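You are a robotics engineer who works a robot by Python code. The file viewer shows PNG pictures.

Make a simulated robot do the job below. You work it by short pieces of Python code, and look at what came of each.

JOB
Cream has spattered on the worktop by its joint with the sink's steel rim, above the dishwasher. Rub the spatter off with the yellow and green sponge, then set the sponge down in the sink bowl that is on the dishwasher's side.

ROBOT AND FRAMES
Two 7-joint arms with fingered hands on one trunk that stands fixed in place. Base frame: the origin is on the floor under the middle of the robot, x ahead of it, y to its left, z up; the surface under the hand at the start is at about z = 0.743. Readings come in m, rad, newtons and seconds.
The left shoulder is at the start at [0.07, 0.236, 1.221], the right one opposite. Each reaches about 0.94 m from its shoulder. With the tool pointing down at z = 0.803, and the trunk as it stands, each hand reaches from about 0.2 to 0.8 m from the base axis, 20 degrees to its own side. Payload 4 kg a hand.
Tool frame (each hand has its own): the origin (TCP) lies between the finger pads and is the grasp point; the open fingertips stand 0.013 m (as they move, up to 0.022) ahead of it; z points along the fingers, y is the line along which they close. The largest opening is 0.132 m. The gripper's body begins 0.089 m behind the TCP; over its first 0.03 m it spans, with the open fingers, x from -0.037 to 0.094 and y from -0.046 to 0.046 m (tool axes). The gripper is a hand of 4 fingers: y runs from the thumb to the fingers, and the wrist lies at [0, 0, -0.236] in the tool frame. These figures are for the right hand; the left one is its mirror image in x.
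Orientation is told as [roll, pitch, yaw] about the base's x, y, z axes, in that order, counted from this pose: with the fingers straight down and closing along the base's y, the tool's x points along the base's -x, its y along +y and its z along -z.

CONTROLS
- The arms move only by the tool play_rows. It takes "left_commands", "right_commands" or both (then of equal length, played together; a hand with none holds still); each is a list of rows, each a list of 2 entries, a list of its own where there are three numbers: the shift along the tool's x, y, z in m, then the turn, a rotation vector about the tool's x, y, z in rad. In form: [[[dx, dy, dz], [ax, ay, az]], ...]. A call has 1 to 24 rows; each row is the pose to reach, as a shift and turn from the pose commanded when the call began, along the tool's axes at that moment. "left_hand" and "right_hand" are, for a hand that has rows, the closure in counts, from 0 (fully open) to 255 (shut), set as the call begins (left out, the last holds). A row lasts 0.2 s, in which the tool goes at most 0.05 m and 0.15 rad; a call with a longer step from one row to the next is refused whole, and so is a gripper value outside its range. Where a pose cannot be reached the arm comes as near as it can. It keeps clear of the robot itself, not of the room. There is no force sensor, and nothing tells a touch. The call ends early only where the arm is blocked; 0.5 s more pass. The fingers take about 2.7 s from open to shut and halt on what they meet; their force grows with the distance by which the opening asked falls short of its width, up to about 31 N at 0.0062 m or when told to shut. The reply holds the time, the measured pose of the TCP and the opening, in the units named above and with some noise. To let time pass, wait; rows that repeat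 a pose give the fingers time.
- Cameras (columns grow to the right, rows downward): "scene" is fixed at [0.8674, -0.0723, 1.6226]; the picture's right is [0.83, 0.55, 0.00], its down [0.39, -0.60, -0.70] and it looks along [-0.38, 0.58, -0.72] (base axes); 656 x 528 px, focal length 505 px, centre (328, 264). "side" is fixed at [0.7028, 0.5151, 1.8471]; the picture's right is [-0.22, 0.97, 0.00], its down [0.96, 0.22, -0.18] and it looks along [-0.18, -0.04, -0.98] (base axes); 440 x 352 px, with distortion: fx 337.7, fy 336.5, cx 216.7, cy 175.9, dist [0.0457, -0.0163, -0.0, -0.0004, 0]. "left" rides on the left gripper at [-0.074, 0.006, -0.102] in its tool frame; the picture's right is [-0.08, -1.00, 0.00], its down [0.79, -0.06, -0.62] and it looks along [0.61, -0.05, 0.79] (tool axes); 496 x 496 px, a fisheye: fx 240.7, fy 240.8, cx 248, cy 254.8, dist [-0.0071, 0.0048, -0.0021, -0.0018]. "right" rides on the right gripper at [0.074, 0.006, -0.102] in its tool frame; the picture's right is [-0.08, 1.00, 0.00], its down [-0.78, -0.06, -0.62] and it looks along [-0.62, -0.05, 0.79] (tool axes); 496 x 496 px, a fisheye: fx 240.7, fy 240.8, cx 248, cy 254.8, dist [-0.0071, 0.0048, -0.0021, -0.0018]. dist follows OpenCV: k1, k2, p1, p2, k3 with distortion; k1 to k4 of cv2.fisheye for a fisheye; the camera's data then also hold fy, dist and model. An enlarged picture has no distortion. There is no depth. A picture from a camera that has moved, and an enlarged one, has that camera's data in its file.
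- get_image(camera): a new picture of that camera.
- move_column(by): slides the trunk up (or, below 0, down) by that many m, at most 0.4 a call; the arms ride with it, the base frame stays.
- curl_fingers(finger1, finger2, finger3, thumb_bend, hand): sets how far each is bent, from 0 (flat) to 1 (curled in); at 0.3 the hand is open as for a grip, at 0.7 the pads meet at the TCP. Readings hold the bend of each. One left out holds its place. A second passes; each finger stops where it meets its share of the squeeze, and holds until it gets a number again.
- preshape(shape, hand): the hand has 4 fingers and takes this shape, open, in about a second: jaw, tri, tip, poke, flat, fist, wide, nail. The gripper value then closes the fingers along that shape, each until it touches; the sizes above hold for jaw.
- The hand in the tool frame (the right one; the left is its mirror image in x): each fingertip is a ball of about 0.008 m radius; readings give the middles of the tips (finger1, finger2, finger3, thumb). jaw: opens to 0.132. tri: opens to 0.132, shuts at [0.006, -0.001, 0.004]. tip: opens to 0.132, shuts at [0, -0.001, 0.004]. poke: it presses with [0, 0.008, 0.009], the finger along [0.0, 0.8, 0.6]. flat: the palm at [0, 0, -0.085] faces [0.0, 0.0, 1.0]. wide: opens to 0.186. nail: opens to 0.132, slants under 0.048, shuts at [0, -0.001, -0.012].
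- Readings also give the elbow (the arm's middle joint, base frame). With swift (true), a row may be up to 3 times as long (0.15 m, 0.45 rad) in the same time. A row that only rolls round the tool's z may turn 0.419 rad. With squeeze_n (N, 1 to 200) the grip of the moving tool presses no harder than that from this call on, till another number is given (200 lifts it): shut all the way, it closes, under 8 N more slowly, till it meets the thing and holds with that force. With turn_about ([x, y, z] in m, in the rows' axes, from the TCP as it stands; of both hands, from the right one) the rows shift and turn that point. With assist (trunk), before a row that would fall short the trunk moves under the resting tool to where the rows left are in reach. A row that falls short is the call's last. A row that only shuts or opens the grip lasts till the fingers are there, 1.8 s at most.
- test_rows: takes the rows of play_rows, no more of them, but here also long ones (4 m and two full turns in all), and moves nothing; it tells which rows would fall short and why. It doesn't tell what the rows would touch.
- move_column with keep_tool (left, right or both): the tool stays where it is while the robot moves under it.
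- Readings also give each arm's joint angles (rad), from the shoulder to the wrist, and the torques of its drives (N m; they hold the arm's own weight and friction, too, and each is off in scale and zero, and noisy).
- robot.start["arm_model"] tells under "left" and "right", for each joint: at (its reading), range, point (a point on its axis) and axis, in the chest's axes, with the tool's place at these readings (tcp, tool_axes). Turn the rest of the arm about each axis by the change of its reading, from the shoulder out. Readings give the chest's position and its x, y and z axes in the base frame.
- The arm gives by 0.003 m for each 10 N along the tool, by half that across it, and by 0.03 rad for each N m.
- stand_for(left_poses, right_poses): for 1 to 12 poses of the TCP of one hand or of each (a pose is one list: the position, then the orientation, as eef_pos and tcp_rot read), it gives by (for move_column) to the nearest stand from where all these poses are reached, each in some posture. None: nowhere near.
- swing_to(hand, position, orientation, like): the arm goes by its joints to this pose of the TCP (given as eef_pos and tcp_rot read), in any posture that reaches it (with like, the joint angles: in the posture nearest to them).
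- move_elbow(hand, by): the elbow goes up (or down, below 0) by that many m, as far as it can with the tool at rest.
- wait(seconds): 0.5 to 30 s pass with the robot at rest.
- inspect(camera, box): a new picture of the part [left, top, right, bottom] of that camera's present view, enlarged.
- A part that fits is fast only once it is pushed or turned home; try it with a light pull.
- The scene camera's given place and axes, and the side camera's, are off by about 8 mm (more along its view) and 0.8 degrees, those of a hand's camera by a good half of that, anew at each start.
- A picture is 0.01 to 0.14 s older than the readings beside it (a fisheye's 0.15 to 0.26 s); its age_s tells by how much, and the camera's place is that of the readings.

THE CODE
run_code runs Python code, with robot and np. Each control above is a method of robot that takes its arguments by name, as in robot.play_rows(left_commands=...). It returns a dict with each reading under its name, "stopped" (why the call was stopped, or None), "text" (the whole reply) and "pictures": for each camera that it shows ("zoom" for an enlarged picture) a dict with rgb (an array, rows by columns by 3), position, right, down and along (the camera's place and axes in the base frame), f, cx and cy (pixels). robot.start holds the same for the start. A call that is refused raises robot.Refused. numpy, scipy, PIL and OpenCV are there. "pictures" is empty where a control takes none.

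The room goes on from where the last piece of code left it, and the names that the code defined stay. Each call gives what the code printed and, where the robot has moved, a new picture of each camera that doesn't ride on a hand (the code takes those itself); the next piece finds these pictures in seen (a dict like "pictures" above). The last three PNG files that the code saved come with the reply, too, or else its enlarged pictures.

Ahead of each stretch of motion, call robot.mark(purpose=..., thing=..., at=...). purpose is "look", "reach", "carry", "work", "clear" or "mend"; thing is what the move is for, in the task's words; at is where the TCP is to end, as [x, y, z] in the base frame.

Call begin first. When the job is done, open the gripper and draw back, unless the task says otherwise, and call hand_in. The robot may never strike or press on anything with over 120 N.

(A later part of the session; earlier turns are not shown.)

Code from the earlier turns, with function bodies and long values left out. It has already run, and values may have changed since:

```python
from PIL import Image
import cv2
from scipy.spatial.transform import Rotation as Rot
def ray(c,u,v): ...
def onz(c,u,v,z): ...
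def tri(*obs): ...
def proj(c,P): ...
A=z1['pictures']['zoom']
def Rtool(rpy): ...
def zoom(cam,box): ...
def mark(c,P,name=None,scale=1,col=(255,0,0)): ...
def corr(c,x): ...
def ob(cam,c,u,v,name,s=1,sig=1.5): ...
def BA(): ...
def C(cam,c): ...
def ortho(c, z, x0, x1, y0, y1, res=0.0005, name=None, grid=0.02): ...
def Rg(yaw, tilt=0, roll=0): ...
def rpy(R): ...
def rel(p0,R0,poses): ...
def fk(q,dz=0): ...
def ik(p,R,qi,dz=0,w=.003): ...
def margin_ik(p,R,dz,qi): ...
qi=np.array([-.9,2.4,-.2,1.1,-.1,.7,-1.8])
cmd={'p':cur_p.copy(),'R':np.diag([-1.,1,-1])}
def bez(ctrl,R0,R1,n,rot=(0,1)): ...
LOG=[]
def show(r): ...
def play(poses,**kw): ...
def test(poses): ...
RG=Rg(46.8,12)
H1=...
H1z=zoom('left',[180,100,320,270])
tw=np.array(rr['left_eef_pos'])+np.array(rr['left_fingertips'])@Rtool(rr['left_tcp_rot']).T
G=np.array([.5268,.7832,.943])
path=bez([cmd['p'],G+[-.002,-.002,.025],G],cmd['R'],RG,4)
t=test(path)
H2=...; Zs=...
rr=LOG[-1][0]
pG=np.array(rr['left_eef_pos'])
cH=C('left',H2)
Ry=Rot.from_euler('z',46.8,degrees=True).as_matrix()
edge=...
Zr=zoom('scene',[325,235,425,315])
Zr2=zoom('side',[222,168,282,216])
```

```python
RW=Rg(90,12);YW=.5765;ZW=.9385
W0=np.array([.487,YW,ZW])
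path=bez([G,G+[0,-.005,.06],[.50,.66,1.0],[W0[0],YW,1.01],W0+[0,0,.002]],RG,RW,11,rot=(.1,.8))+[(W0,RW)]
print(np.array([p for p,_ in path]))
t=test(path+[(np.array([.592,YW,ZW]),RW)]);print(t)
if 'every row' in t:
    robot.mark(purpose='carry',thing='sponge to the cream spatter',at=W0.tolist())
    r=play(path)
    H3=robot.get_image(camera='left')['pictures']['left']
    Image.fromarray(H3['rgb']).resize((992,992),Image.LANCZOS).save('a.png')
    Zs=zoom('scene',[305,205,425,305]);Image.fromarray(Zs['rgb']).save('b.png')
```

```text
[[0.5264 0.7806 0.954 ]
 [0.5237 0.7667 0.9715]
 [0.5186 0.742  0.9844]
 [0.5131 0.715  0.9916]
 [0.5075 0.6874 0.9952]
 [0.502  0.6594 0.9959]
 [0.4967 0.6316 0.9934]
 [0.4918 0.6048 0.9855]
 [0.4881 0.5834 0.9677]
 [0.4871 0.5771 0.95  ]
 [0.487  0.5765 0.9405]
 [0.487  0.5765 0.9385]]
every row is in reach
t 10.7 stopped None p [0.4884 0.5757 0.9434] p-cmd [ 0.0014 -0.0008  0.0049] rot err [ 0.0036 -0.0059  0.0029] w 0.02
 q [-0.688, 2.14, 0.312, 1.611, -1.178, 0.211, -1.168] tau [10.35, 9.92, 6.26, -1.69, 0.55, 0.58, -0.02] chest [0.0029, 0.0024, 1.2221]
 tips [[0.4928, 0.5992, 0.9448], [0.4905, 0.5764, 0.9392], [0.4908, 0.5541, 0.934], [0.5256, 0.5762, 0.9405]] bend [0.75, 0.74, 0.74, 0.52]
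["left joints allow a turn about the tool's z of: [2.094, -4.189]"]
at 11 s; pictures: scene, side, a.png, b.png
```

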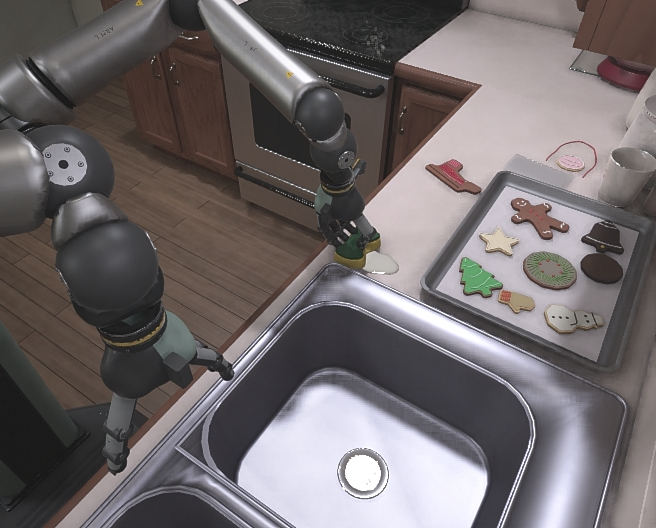

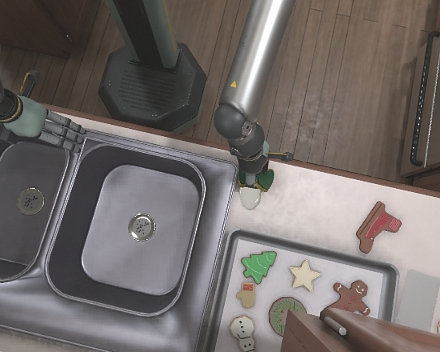

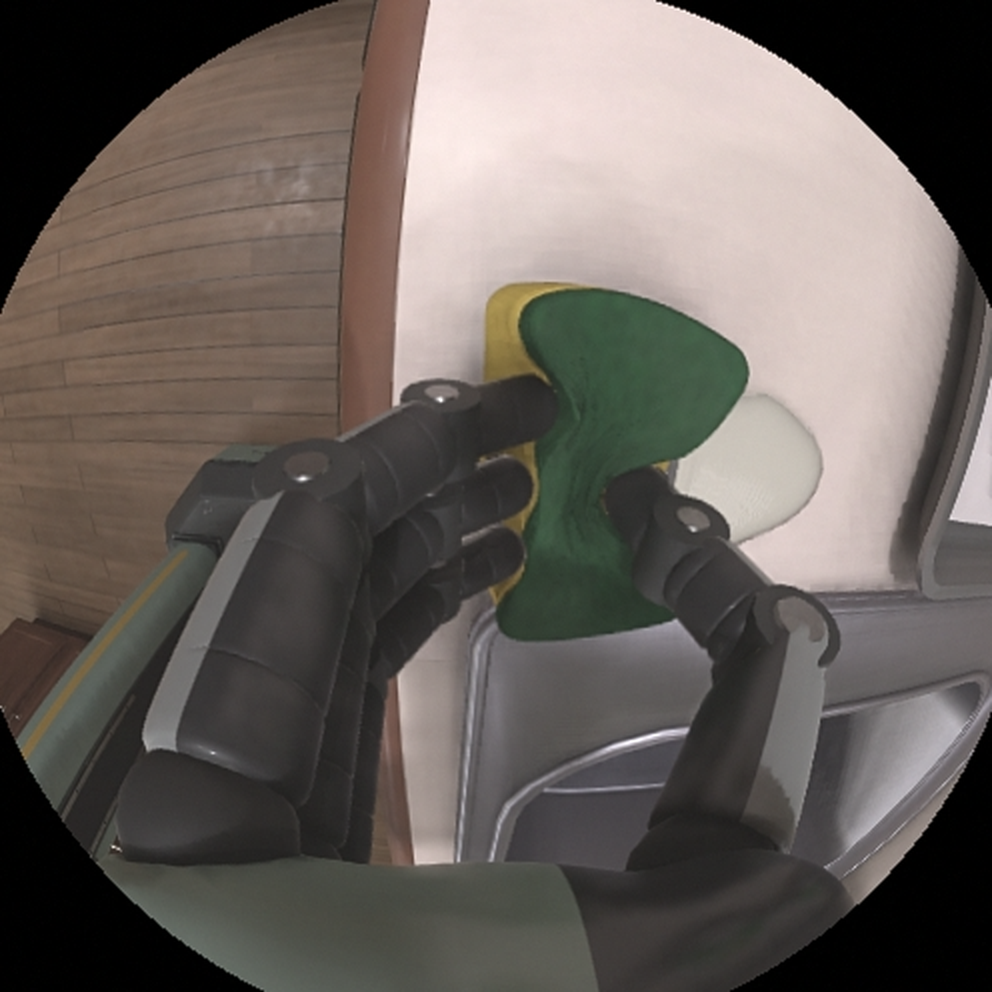

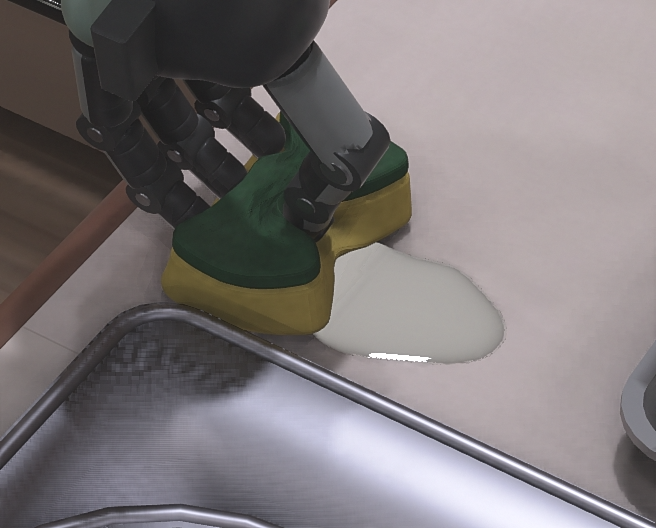

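```python
def stroke(a,b,n):
    a=np.array(a,float);b=np.array(b,float)
    return [(a+(b-a)*(1-np.cos(np.pi*k/n))/2,RW) for k in range(1,n+1)]
W1=np.array([.590,YW,ZW])
robot.mark(purpose='work',thing='rub the cream spatter with the sponge',at=W1.tolist())
r=play(stroke(W0,W1,7),squeeze_n=13)
H4=robot.get_image(camera='left')['pictures']['left']
Image.fromarray(H4['rgb']).resize((992,992),Image.LANCZOS).save('a.png')
Zs=zoom('scene',[325,210,445,310]);Image.fromarray(Zs['rgb']).save('b.png')
```

```text
t 12.6 stopped None p [0.5884 0.5758 0.9451] p-cmd [-0.0016 -0.0007  0.0066] rot err [0.0006 0.0029 0.0058] w 0.0173
 q [-1.007, 2.424, 0.387, 1.159, -1.073, 0.483, -1.22] tau [16.45, 6.49, 6.05, -3.81, 1.81, -0.2, 0.12] chest [0.0024, 0.0015, 1.2209]
 tips [[0.5912, 0.599, 0.9461], [0.5905, 0.5765, 0.9408], [0.5895, 0.5543, 0.9356], [0.6233, 0.5759, 0.9416]] bend [0.74, 0.74, 0.73, 0.54]
["left joints allow a turn about the tool's z of: [1.92, -4.363]"]
at 13 s; pictures: scene, side, a.png, b.png
```

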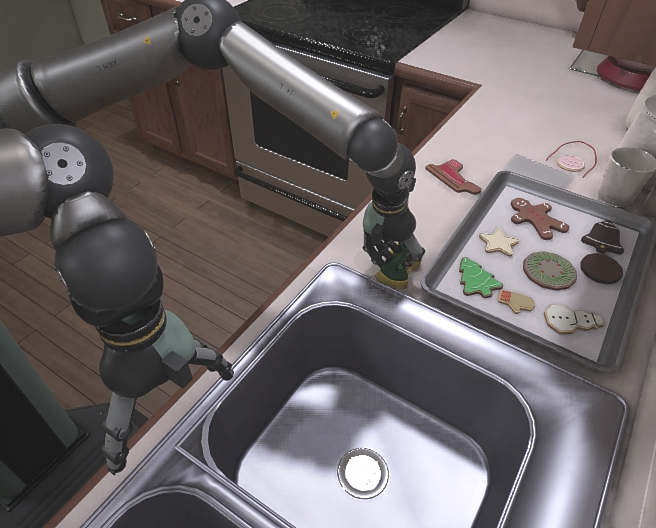

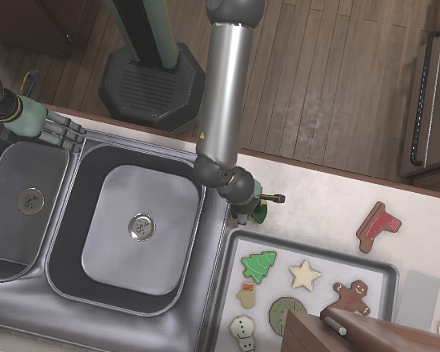

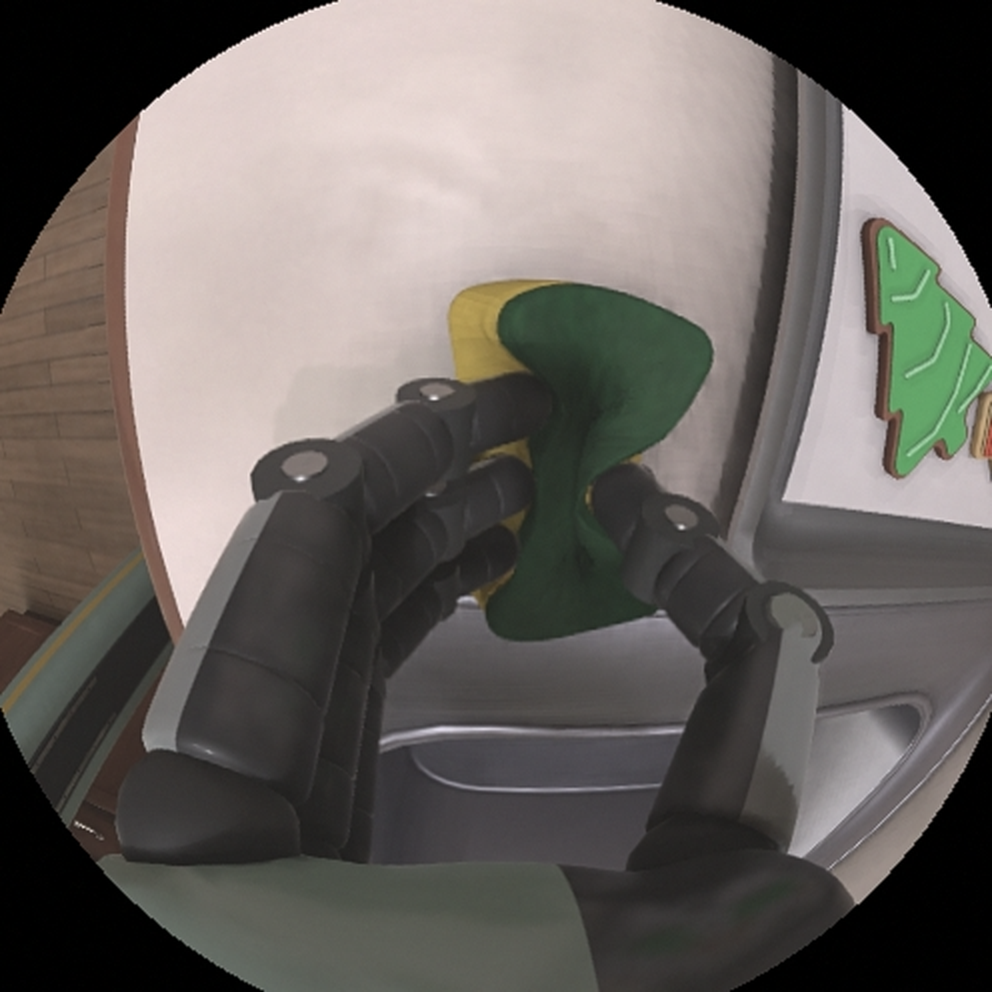

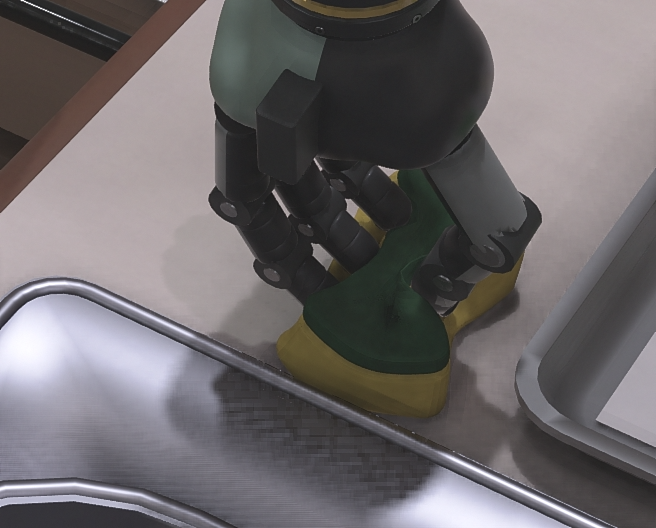

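```python
Zf1=zoom('scene',[340,230,415,290])
W0b=np.array([.478,YW,ZW]);W1b=np.array([.594,YW,ZW])
path=stroke(W1,W0b,6)+stroke(W0b,W1b,6)+stroke(W1b,W0b,6)
t=test(path);print(t)
robot.mark(purpose='work',thing='rub the cream spatter with the sponge',at=W0b.tolist())
r=play(path)
H5=robot.get_image(camera='left')['pictures']['left']
Image.fromarray(H5['rgb']).resize((992,992),Image.LANCZOS).save('a.png')
Zf2=zoom('scene',[340,230,415,290])
def enh(im,lo=100,hi=200): return np.clip((im.astype(float)-lo)*255/(hi-lo),0,255).astype(np.uint8)
Image.fromarray(np.hstack([Zf1['rgb'],Zf2['rgb']])).save('b.png')
Image.fromarray(enh(np.hstack([Zf1['rgb'],Zf2['rgb']]))).save('c.png')
```

```text
every row is in reach
t 16.5 stopped None p [0.4801 0.5756 0.9452] p-cmd [ 0.0021 -0.0009  0.0067] rot err [ 0.0026 -0.0156 -0.0001] w 0.0191
 q [-0.637, 2.108, 0.293, 1.653, -1.19, 0.187, -1.168] tau [9.13, 9.7, 4.03, -1.5, -1.6, 0.92, -0.06] chest [0.005, 0.0018, 1.2203]
 tips [[0.4843, 0.599, 0.9459], [0.4823, 0.5761, 0.9414], [0.4836, 0.5537, 0.9361], [0.5161, 0.5766, 0.9425]] bend [0.74, 0.74, 0.74, 0.53]
["left joints allow a turn about the tool's z of: [2.094, -4.189]"]
at 17 s; pictures: scene, side, a.png, b.png, c.png
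```

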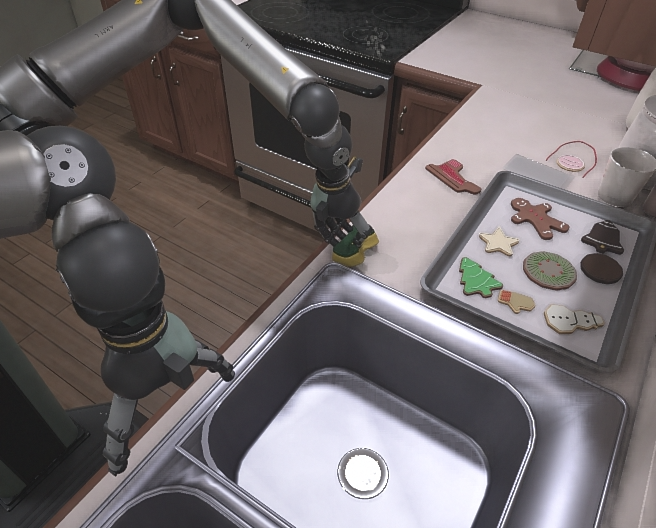

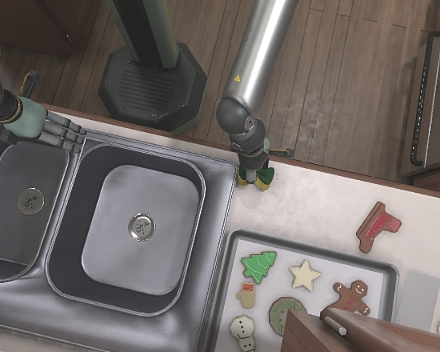

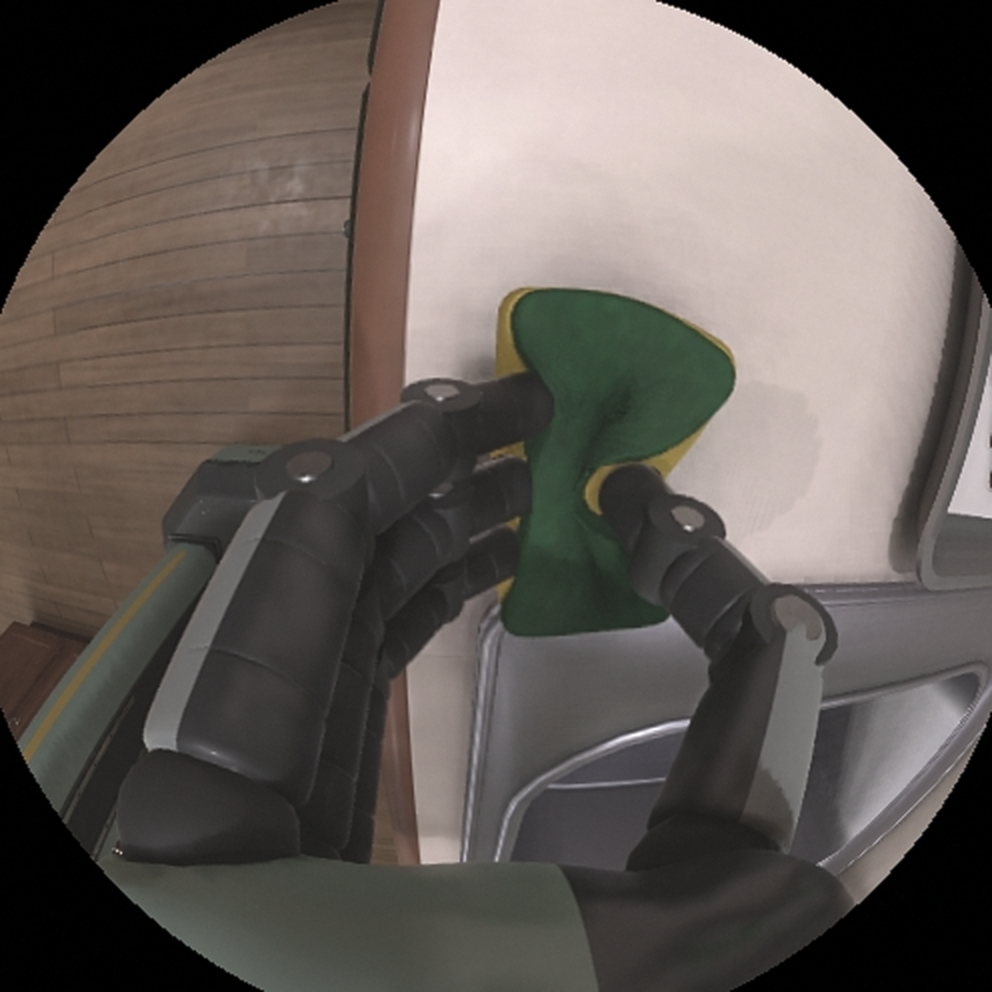

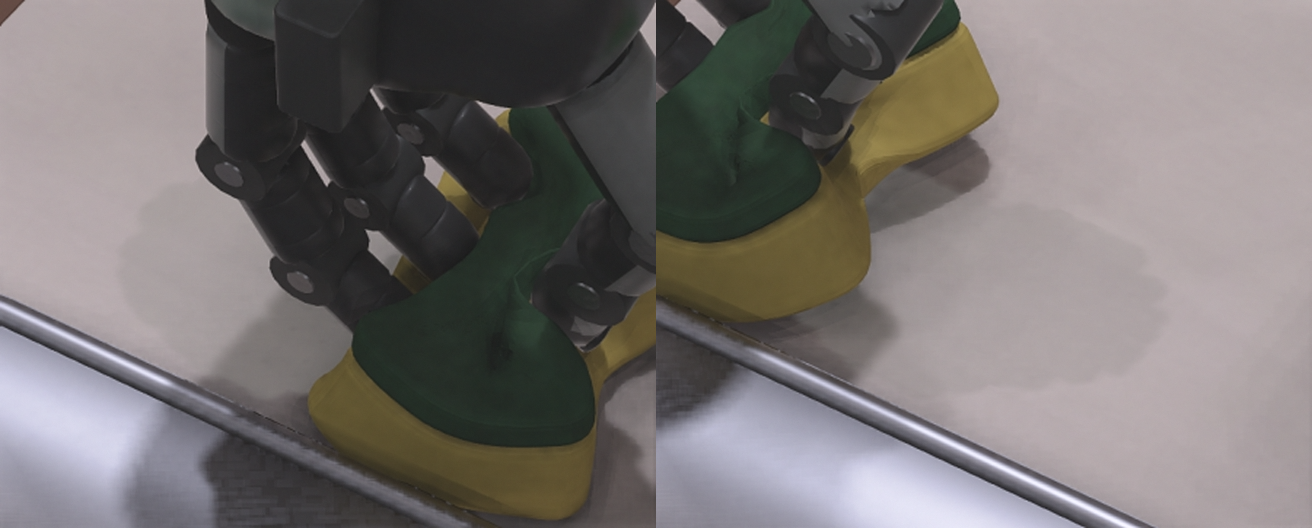

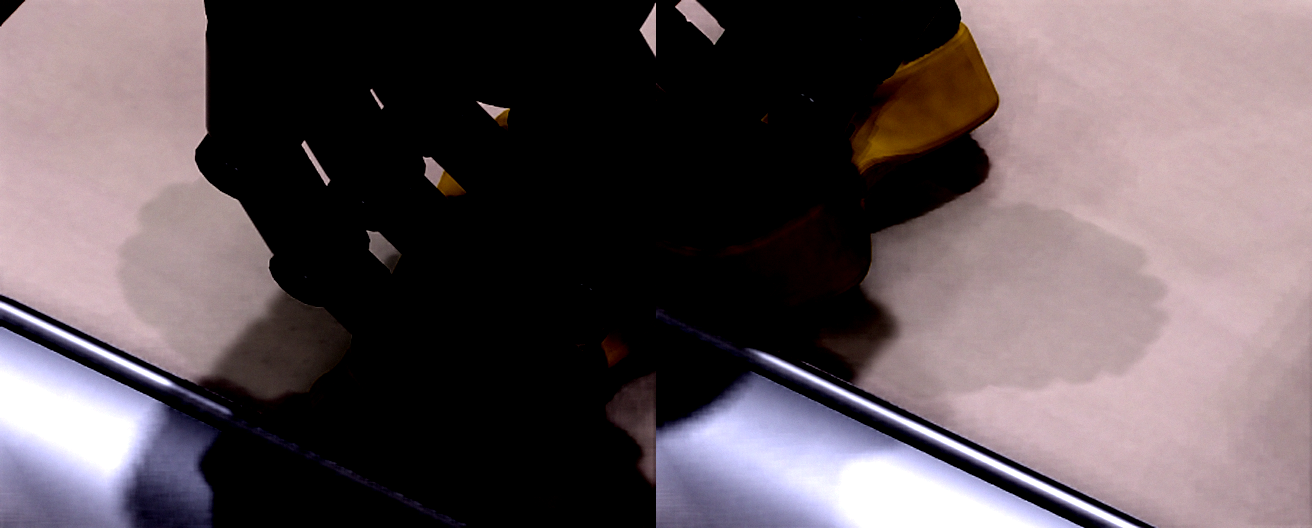

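```python
box=(.48,.65,.51,.65)
def O(c,cam='scene'): return ortho(C(cam,c),.918,*box,res=.0003).astype(np.float32)
o0=O(A);o1=O(Zf1);o2=O(Zf2)
def ratio(o,ref=o0,g=4):
    q=cv2.GaussianBlur(o,(0,0),1.5)/np.maximum(cv2.GaussianBlur(ref,(0,0),1.5),1);return q
def chroma(o):
    o=cv2.GaussianBlur(o,(0,0),2);return (o[...,0]-o[...,1])/np.maximum(o[...,1],1)
def cv(o): return np.repeat(np.clip((chroma(o)+.0)/.10*255,0,255).astype(np.uint8)[...,None],3,2)
Image.fromarray(np.vstack([np.hstack([enh(o,130,200) for o in(o0,o1,o2)]),np.hstack([cv(o) for o in(o0,o1,o2)])])).save('a.png')
def samp(o,x,y):
    i=int((box[1]-x)/.0003);j=int((box[3]-y)/.0003);return o[i-6:i+7,j-6:j+7].reshape(-1,3).mean(0).round(1)
for nm,o in(('0',o0),('1',o1),('4',o2)):
    print(nm,[ (xy,samp(o,*xy).tolist()) for xy in((.522,.57),(.505,.56),(.58,.58),(.595,.58),(.615,.58),(.58,.62))])
```

```text
0 [((0.522, 0.57), [163.3000030517578, 159.10000610351562, 156.3000030517578]), ((0.505, 0.56), [186.8000030517578, 175.60000610351562, 177.5]), ((0.58, 0.58), [172.3000030517578, 168.6999969482422, 165.39999389648438]), ((0.595, 0.58), [168.60000610351562, 165.3000030517578, 162.10000610351562]), ((0.615, 0.58), [182.39999389648438, 170.6999969482422, 173.3000030517578]), ((0.58, 0.62), [182.6999969482422, 171.6999969482422, 172.6999969482422])]
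1 [((0.522, 0.57), [169.1999969482422, 160.39999389648438, 160.1999969482422]), ((0.505, 0.56), [180.60000610351562, 169.39999389648438, 171.60000610351562]), ((0.58, 0.58), [35.0, 40.70000076293945, 36.099998474121094]), ((0.595, 0.58), [37.29999923706055, 45.29999923706055, 38.79999923706055]), ((0.615, 0.58), [36.900001525878906, 47.900001525878906, 40.20000076293945]), ((0.58, 0.62), [38.20000076293945, 36.70000076293945, 36.599998474121094])]
4 [((0.522, 0.57), [103.80000305175781, 90.80000305175781, 53.599998474121094]), ((0.505, 0.56), [37.0, 46.599998474121094, 39.099998474121094]), ((0.58, 0.58), [172.39999389648438, 162.89999389648438, 163.89999389648438]), ((0.595, 0.58), [172.89999389648438, 163.0, 164.1999969482422]), ((0.615, 0.58), [182.5, 171.1999969482422, 173.8000030517578]), ((0.58, 0.62), [181.0, 170.3000030517578, 171.0])]
at 17 s; pictures: a.png
```

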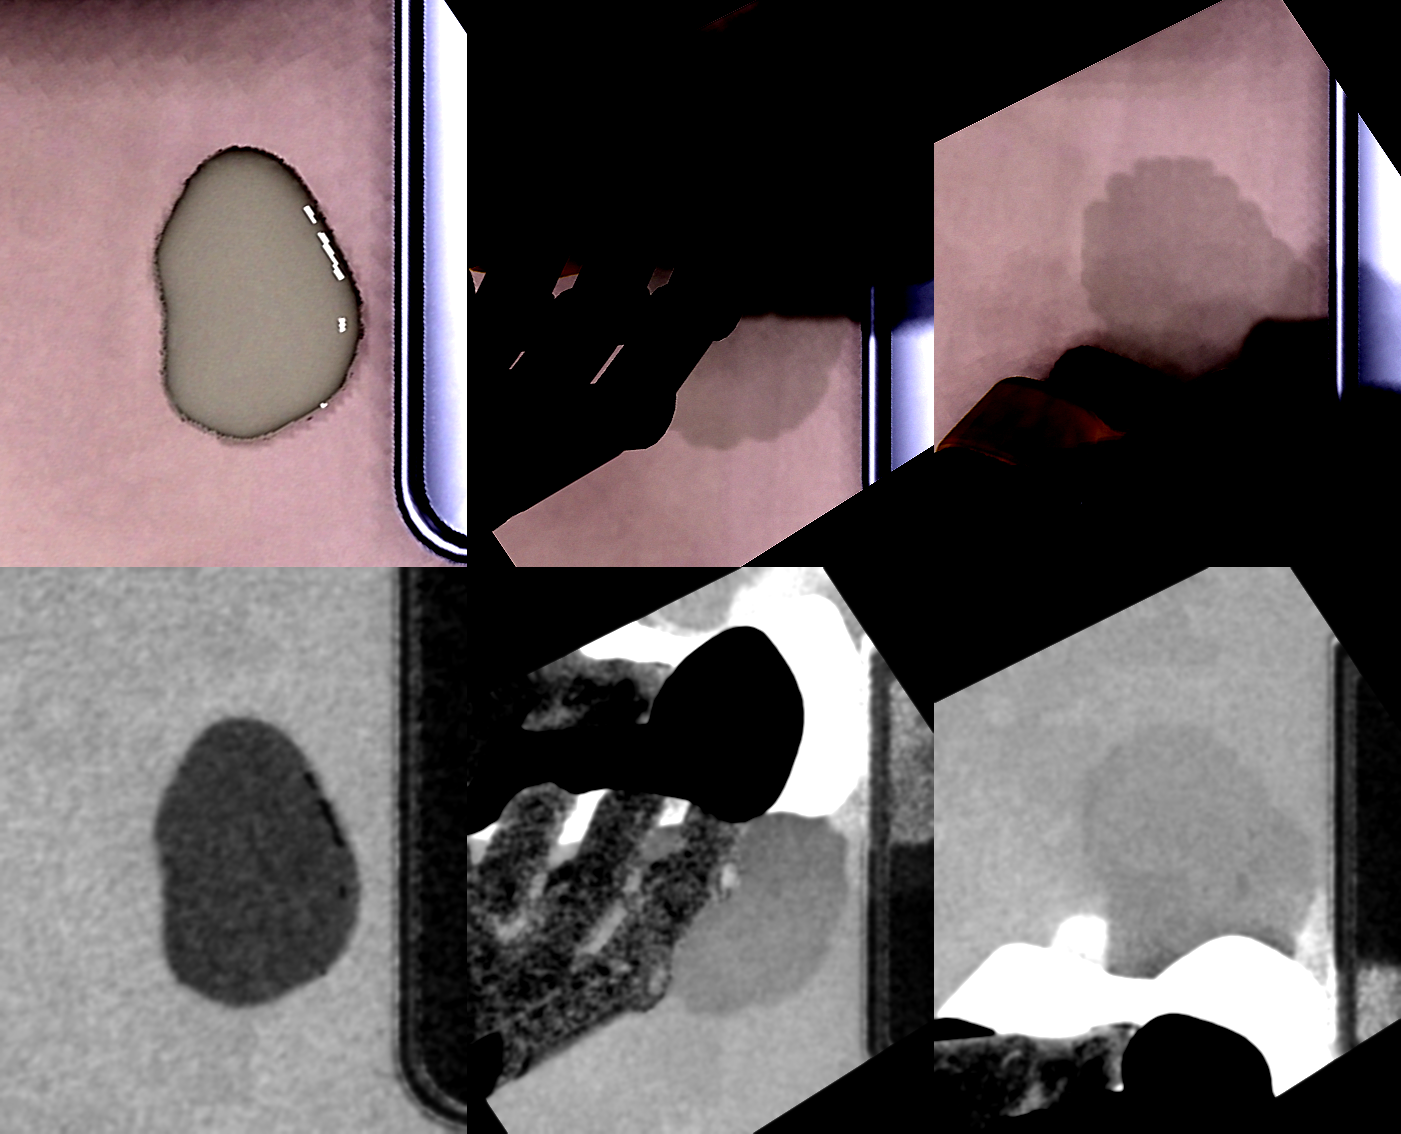

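```python
path=[]
for k in range(3): path+=stroke(W0b,W1b,4)+stroke(W1b,W0b,4)
print(max(np.linalg.norm(a[0]-b[0]) for a,b in zip(path,path[1:])))
robot.mark(purpose='work',thing='rub the cream spatter with the sponge',at=W0b.tolist())
r=play(path)
H6=robot.get_image(camera='left')['pictures']['left']
Image.fromarray(H6['rgb']).resize((992,992),Image.LANCZOS).save('a.png')
Zf3=zoom('scene',[340,230,415,290]);o3=O(Zf3)
Image.fromarray(np.hstack([Zf2['rgb'],Zf3['rgb']])).save('b.png')
Image.fromarray(np.vstack([np.hstack([enh(o,130,200) for o in(o0,o2,o3)]),np.hstack([cv(o) for o in(o0,o2,o3)])])).save('c.png')
def rep(o): print([ (xy,np.round(samp(o,*xy).astype(float),1).tolist()) for xy in((.565,.59),(.58,.58),(.595,.58),(.615,.58),(.58,.62))])
rep(o2);rep(o3)
```

```text
0.04101219330881978
t 21.8 stopped None p [0.481  0.5774 0.9453] p-cmd [0.003  0.0009 0.0068] rot err [-0.0004 -0.0166 -0.0003] w 0.0194
 q [-0.648, 2.101, 0.309, 1.644, -1.199, 0.182, -1.175] tau [9.17, 10.13, 4.62, -1.57, -1.39, 0.77, 0.0] chest [0.004, 0.0018, 1.2208]
 tips [[0.4852, 0.6008, 0.9459], [0.4832, 0.5779, 0.9415], [0.4845, 0.5555, 0.9363], [0.518, 0.5776, 0.9429]] bend [0.74, 0.74, 0.74, 0.53]
["left joints allow a turn about the tool's z of: [2.094, -4.189]"]
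[((0.565, 0.59), [166.4, 157.3, 158.0]), ((0.58, 0.58), [172.4, 162.9, 163.9]), ((0.595, 0.58), [172.9, 163.0, 164.2]), ((0.615, 0.58), [182.5, 171.2, 173.8]), ((0.58, 0.62), [181.0, 170.3, 171.0])]
[((0.565, 0.59), [167.6, 157.6, 158.5]), ((0.58, 0.58), [174.8, 164.4, 165.9]), ((0.595, 0.58), [175.6, 165.4, 167.0]), ((0.615, 0.58), [182.4, 171.2, 173.8]), ((0.58, 0.62), [181.0, 170.0, 170.9])]
at 22 s; pictures: scene, side, a.png, b.png, c.png
```

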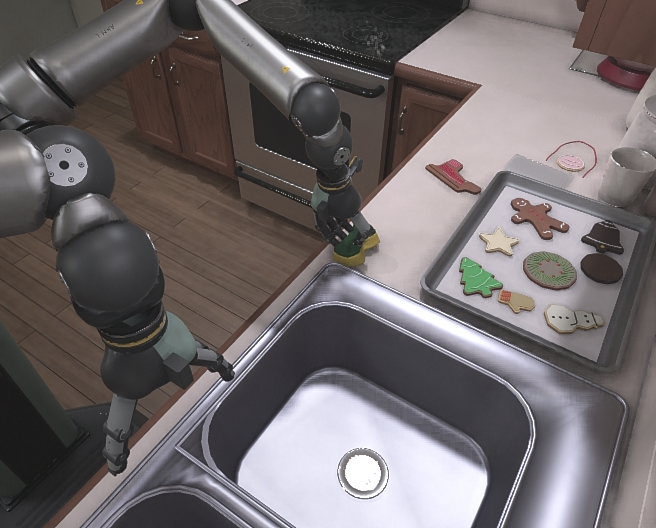

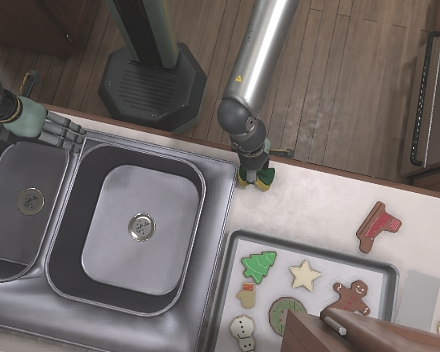

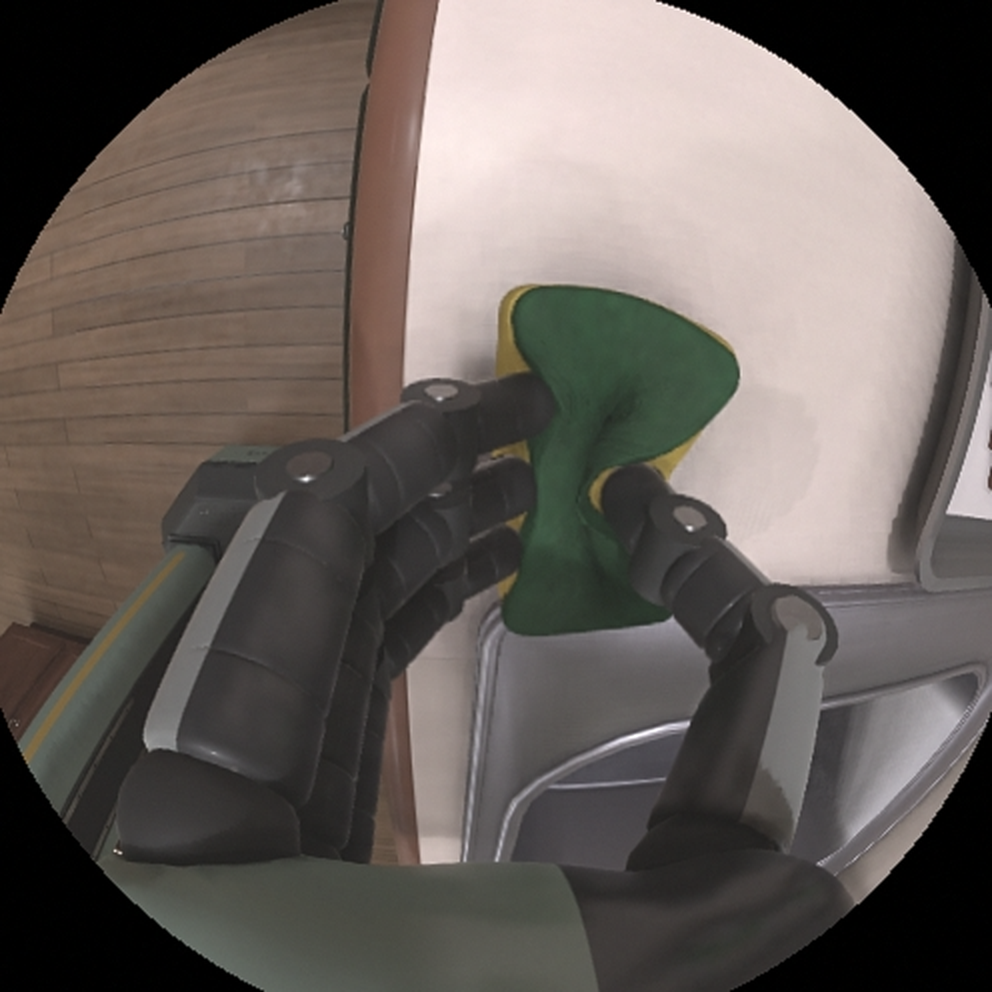

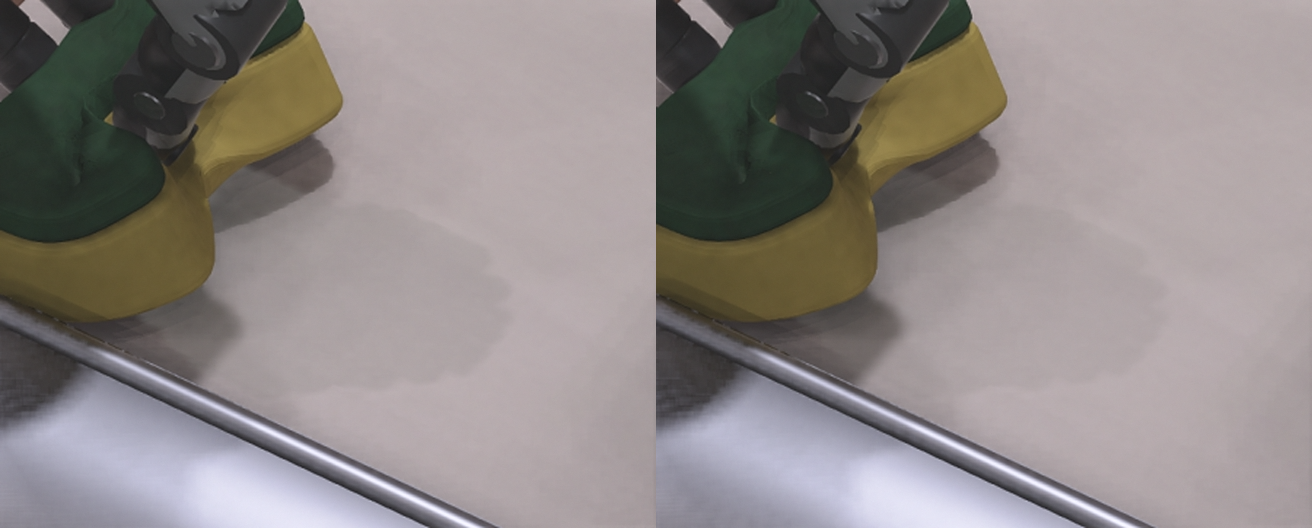

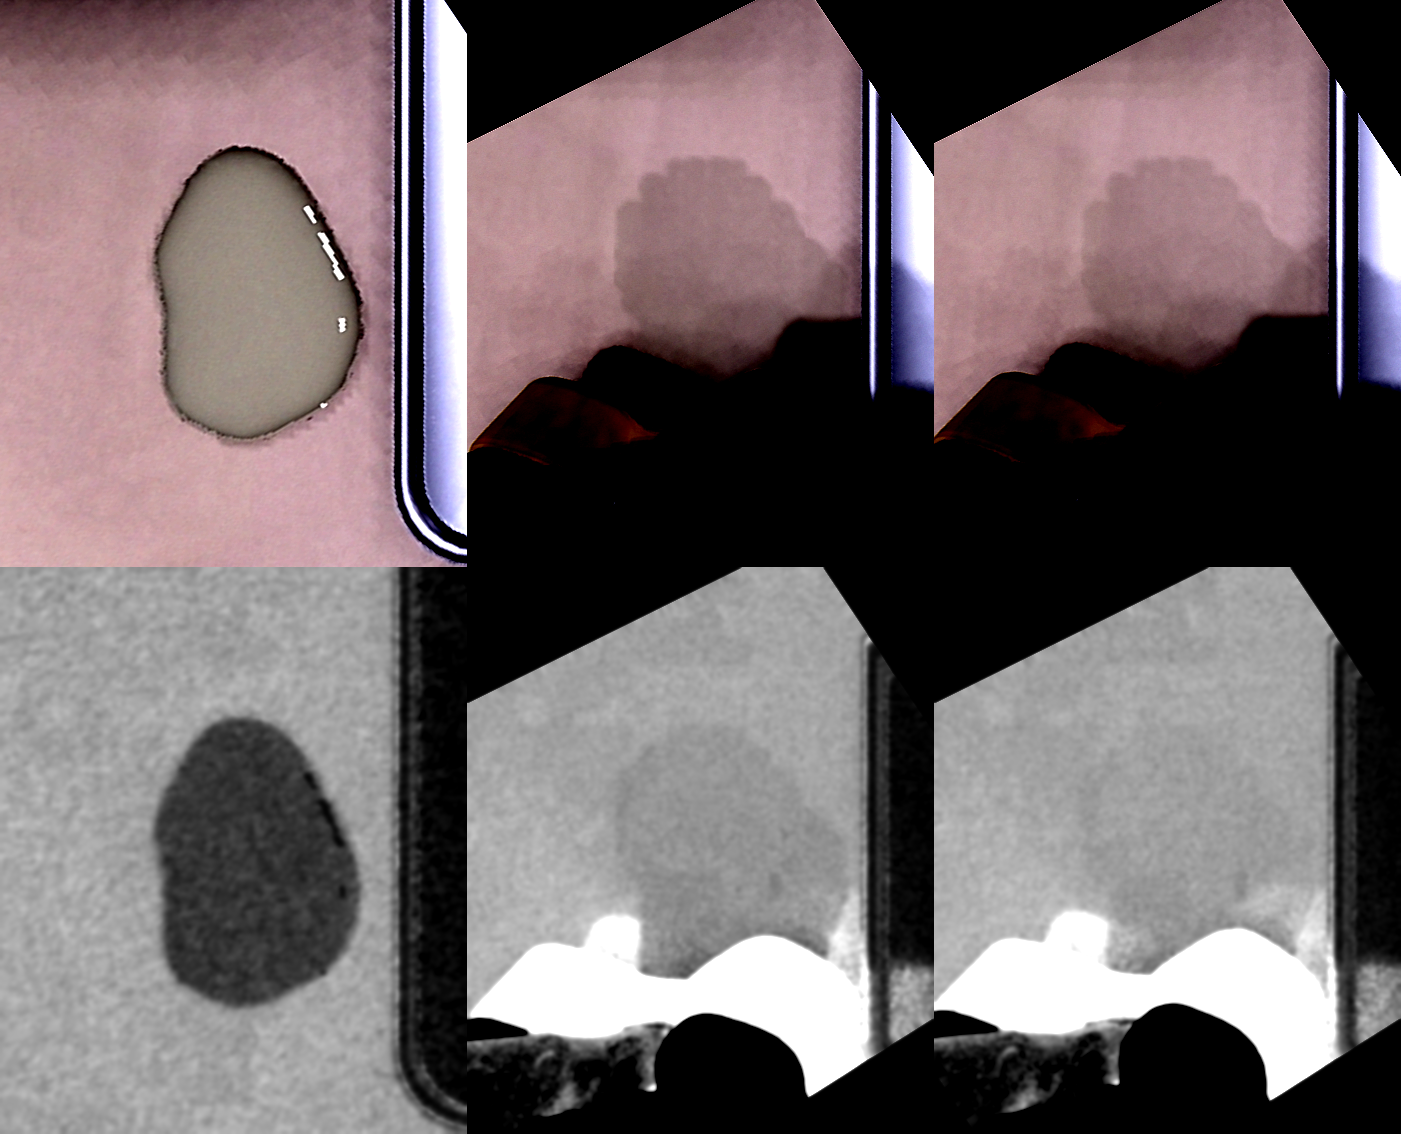

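```python
r=robot.wait(seconds=6);show(r)
Zf4=zoom('scene',[340,230,415,290]);o4=O(Zf4)
rep(o3);rep(o4)
Image.fromarray(np.hstack([Zf3['rgb'],Zf4['rgb']])).save('b.png')
Image.fromarray(np.vstack([np.hstack([enh(o,130,200) for o in(o2,o3,o4)]),np.hstack([cv(o) for o in(o2,o3,o4)])])).save('c.png')
```

```text
t 27.8 stopped None p [0.4806 0.5777 0.9452] p-cmd [0.0026 0.0012 0.0067] rot err [-0.0004 -0.0147  0.0001] w 0.0194
 q [-0.649, 2.103, 0.309, 1.642, -1.199, 0.183, -1.176] tau [9.6, 9.54, 4.07, -1.45, -1.41, 0.63, 0.03] chest [0.0038, 0.0017, 1.2209]
 tips [[0.4848, 0.6011, 0.9458], [0.4828, 0.5782, 0.9414], [0.4841, 0.5558, 0.9362], [0.5176, 0.5779, 0.9427]] bend [0.74, 0.74, 0.74, 0.53]
[((0.565, 0.59), [167.6, 157.6, 158.5]), ((0.58, 0.58), [174.8, 164.4, 165.9]), ((0.595, 0.58), [175.6, 165.4, 167.0]), ((0.615, 0.58), [182.4, 171.2, 173.8]), ((0.58, 0.62), [181.0, 170.0, 170.9])]
[((0.565, 0.59), [169.5, 159.3, 160.5]), ((0.58, 0.58), [177.1, 166.4, 168.5]), ((0.595, 0.58), [178.6, 167.8, 169.5]), ((0.615, 0.58), [182.3, 170.9, 173.5]), ((0.58, 0.62), [181.2, 170.3, 171.0])]
at 28 s; pictures: scene, side, b.png, c.png
```

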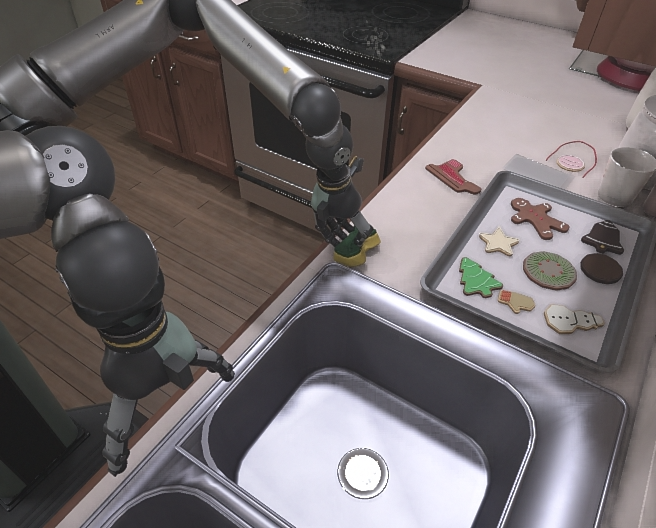

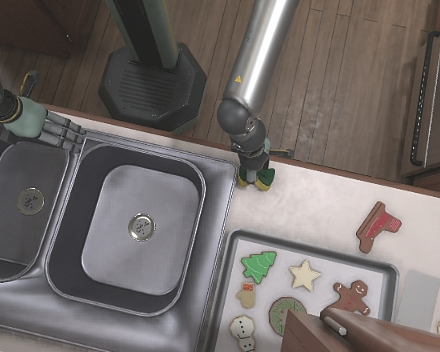

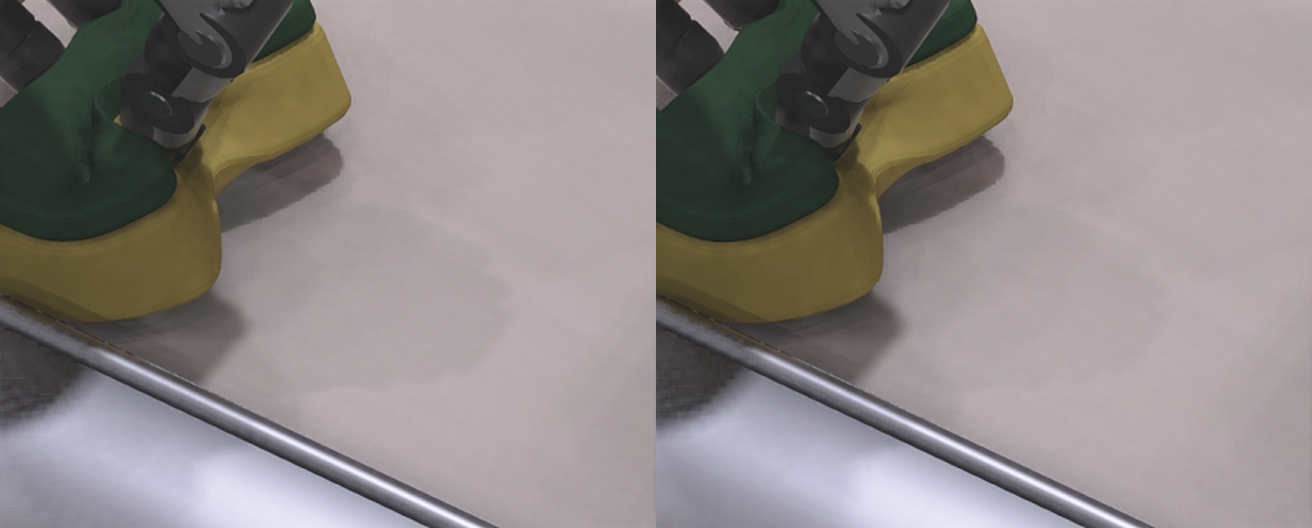

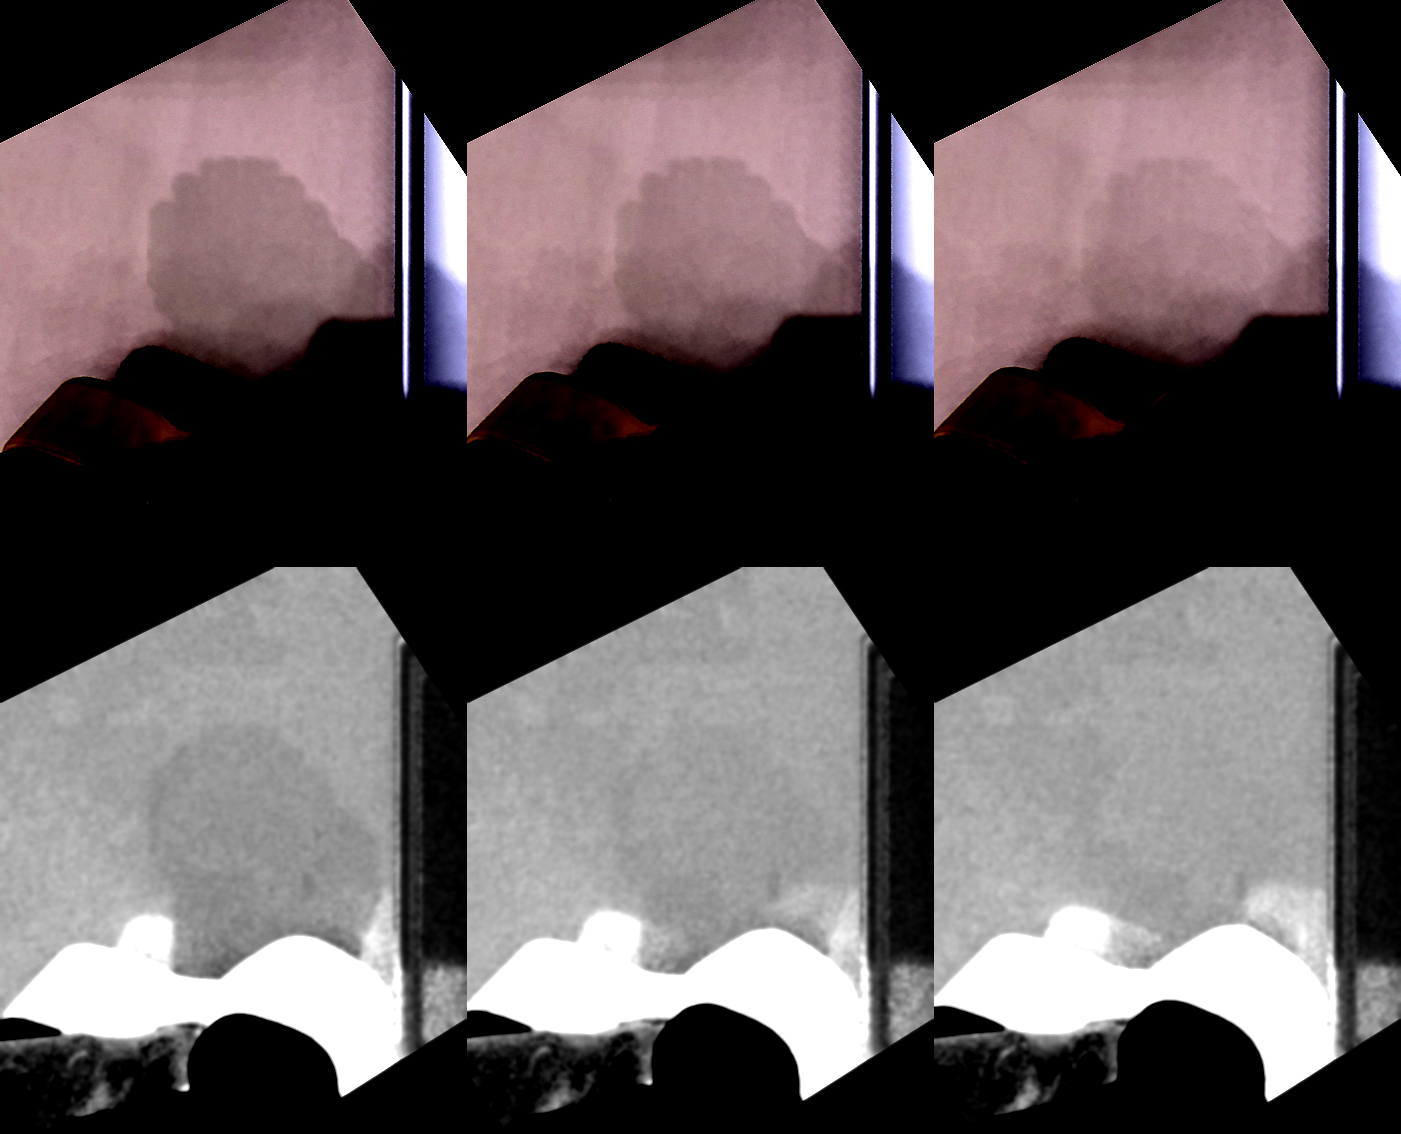

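```python
RS=Rg(0,12)
for dz in (-.12,-.13):
    print(margin_ik(np.array([.62,.31,.768]),RS,dz,qi))
print(margin_ik(np.array([.62,.31,.99]),RS,0,qi))
S0=np.array([.62,.31,.99])
path=bez([W0b,W0b+[0,0,.09],[.54,.47,1.03],[.60,.34,1.02],S0],RW,RS,16,rot=(.06,1))
print(max(np.linalg.norm(a[0]-b[0]) for a,b in zip(path,path[1:])),max(Rot.from_matrix(a[1].T@b[1]).magnitude() for a,b in zip(path,path[1:])))
print(np.array([p for p,_ in path[:5]]))
t=test(path);print(t)
if 'every row' in t:
    robot.mark(purpose='carry',thing="sponge to the sink bowl on the dishwasher's side",at=[.62,.31,.77])
    r=play(path)
    H7=robot.get_image(camera='left')['pictures']['left']
    Image.fromarray(H7['rgb']).resize((992,992),Image.LANCZOS).save('a.png')
    Zf5=zoom('scene',[325,220,435,308]);Zd5=zoom('side',[215,160,295,224])
    Image.fromarray(Zf5['rgb']).save('b.png');Image.fromarray(Zd5['rgb']).resize((880,704),Image.LANCZOS).save('c.png')
```

```text
(array([-1.08,  2.5 ,  0.65,  1.63, -0.81,  0.19, -2.19]), np.float64(0.0002), np.float64(0.07))
(array([-1.06,  2.49,  0.66,  1.63, -0.84,  0.19, -2.19]), np.float64(0.0002), np.float64(0.07))
(array([-0.95,  2.44,  0.81,  1.63, -1.07,  0.28, -2.26]), np.float64(0.0001), np.float64(0.13))
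0.024439856624267675 0.1176802762057913
[[0.4783 0.576  0.9483]
 [0.4809 0.5715 0.967 ]
 [0.4879 0.559  0.9866]
 [0.4977 0.5413 1.0002]
 [0.5086 0.5212 1.0089]]
every row is in reach
t 32.1 stopped None p [0.6213 0.3109 0.9928] p-cmd [0.0013 0.0009 0.0028] rot err [-0.001  -0.0016 -0.0002] w 0.0
 q [-0.864, 2.487, 0.677, 1.667, -0.965, 0.33, -2.203] tau [19.12, 5.32, 7.9, -4.54, 0.35, -0.23, 0.07] chest [0.0045, 0.0026, 1.2203]
 tips [[0.6433, 0.3074, 0.9952], [0.6221, 0.3185, 0.9876], [0.5995, 0.308, 0.9871], [0.6217, 0.3053, 0.9904]] bend [0.75, 0.7, 0.75, 0.72]
["left joints allow a turn about the tool's z of: [0.873, -5.236]"]
at 32 s; pictures: scene, side, a.png, b.png, c.png
```

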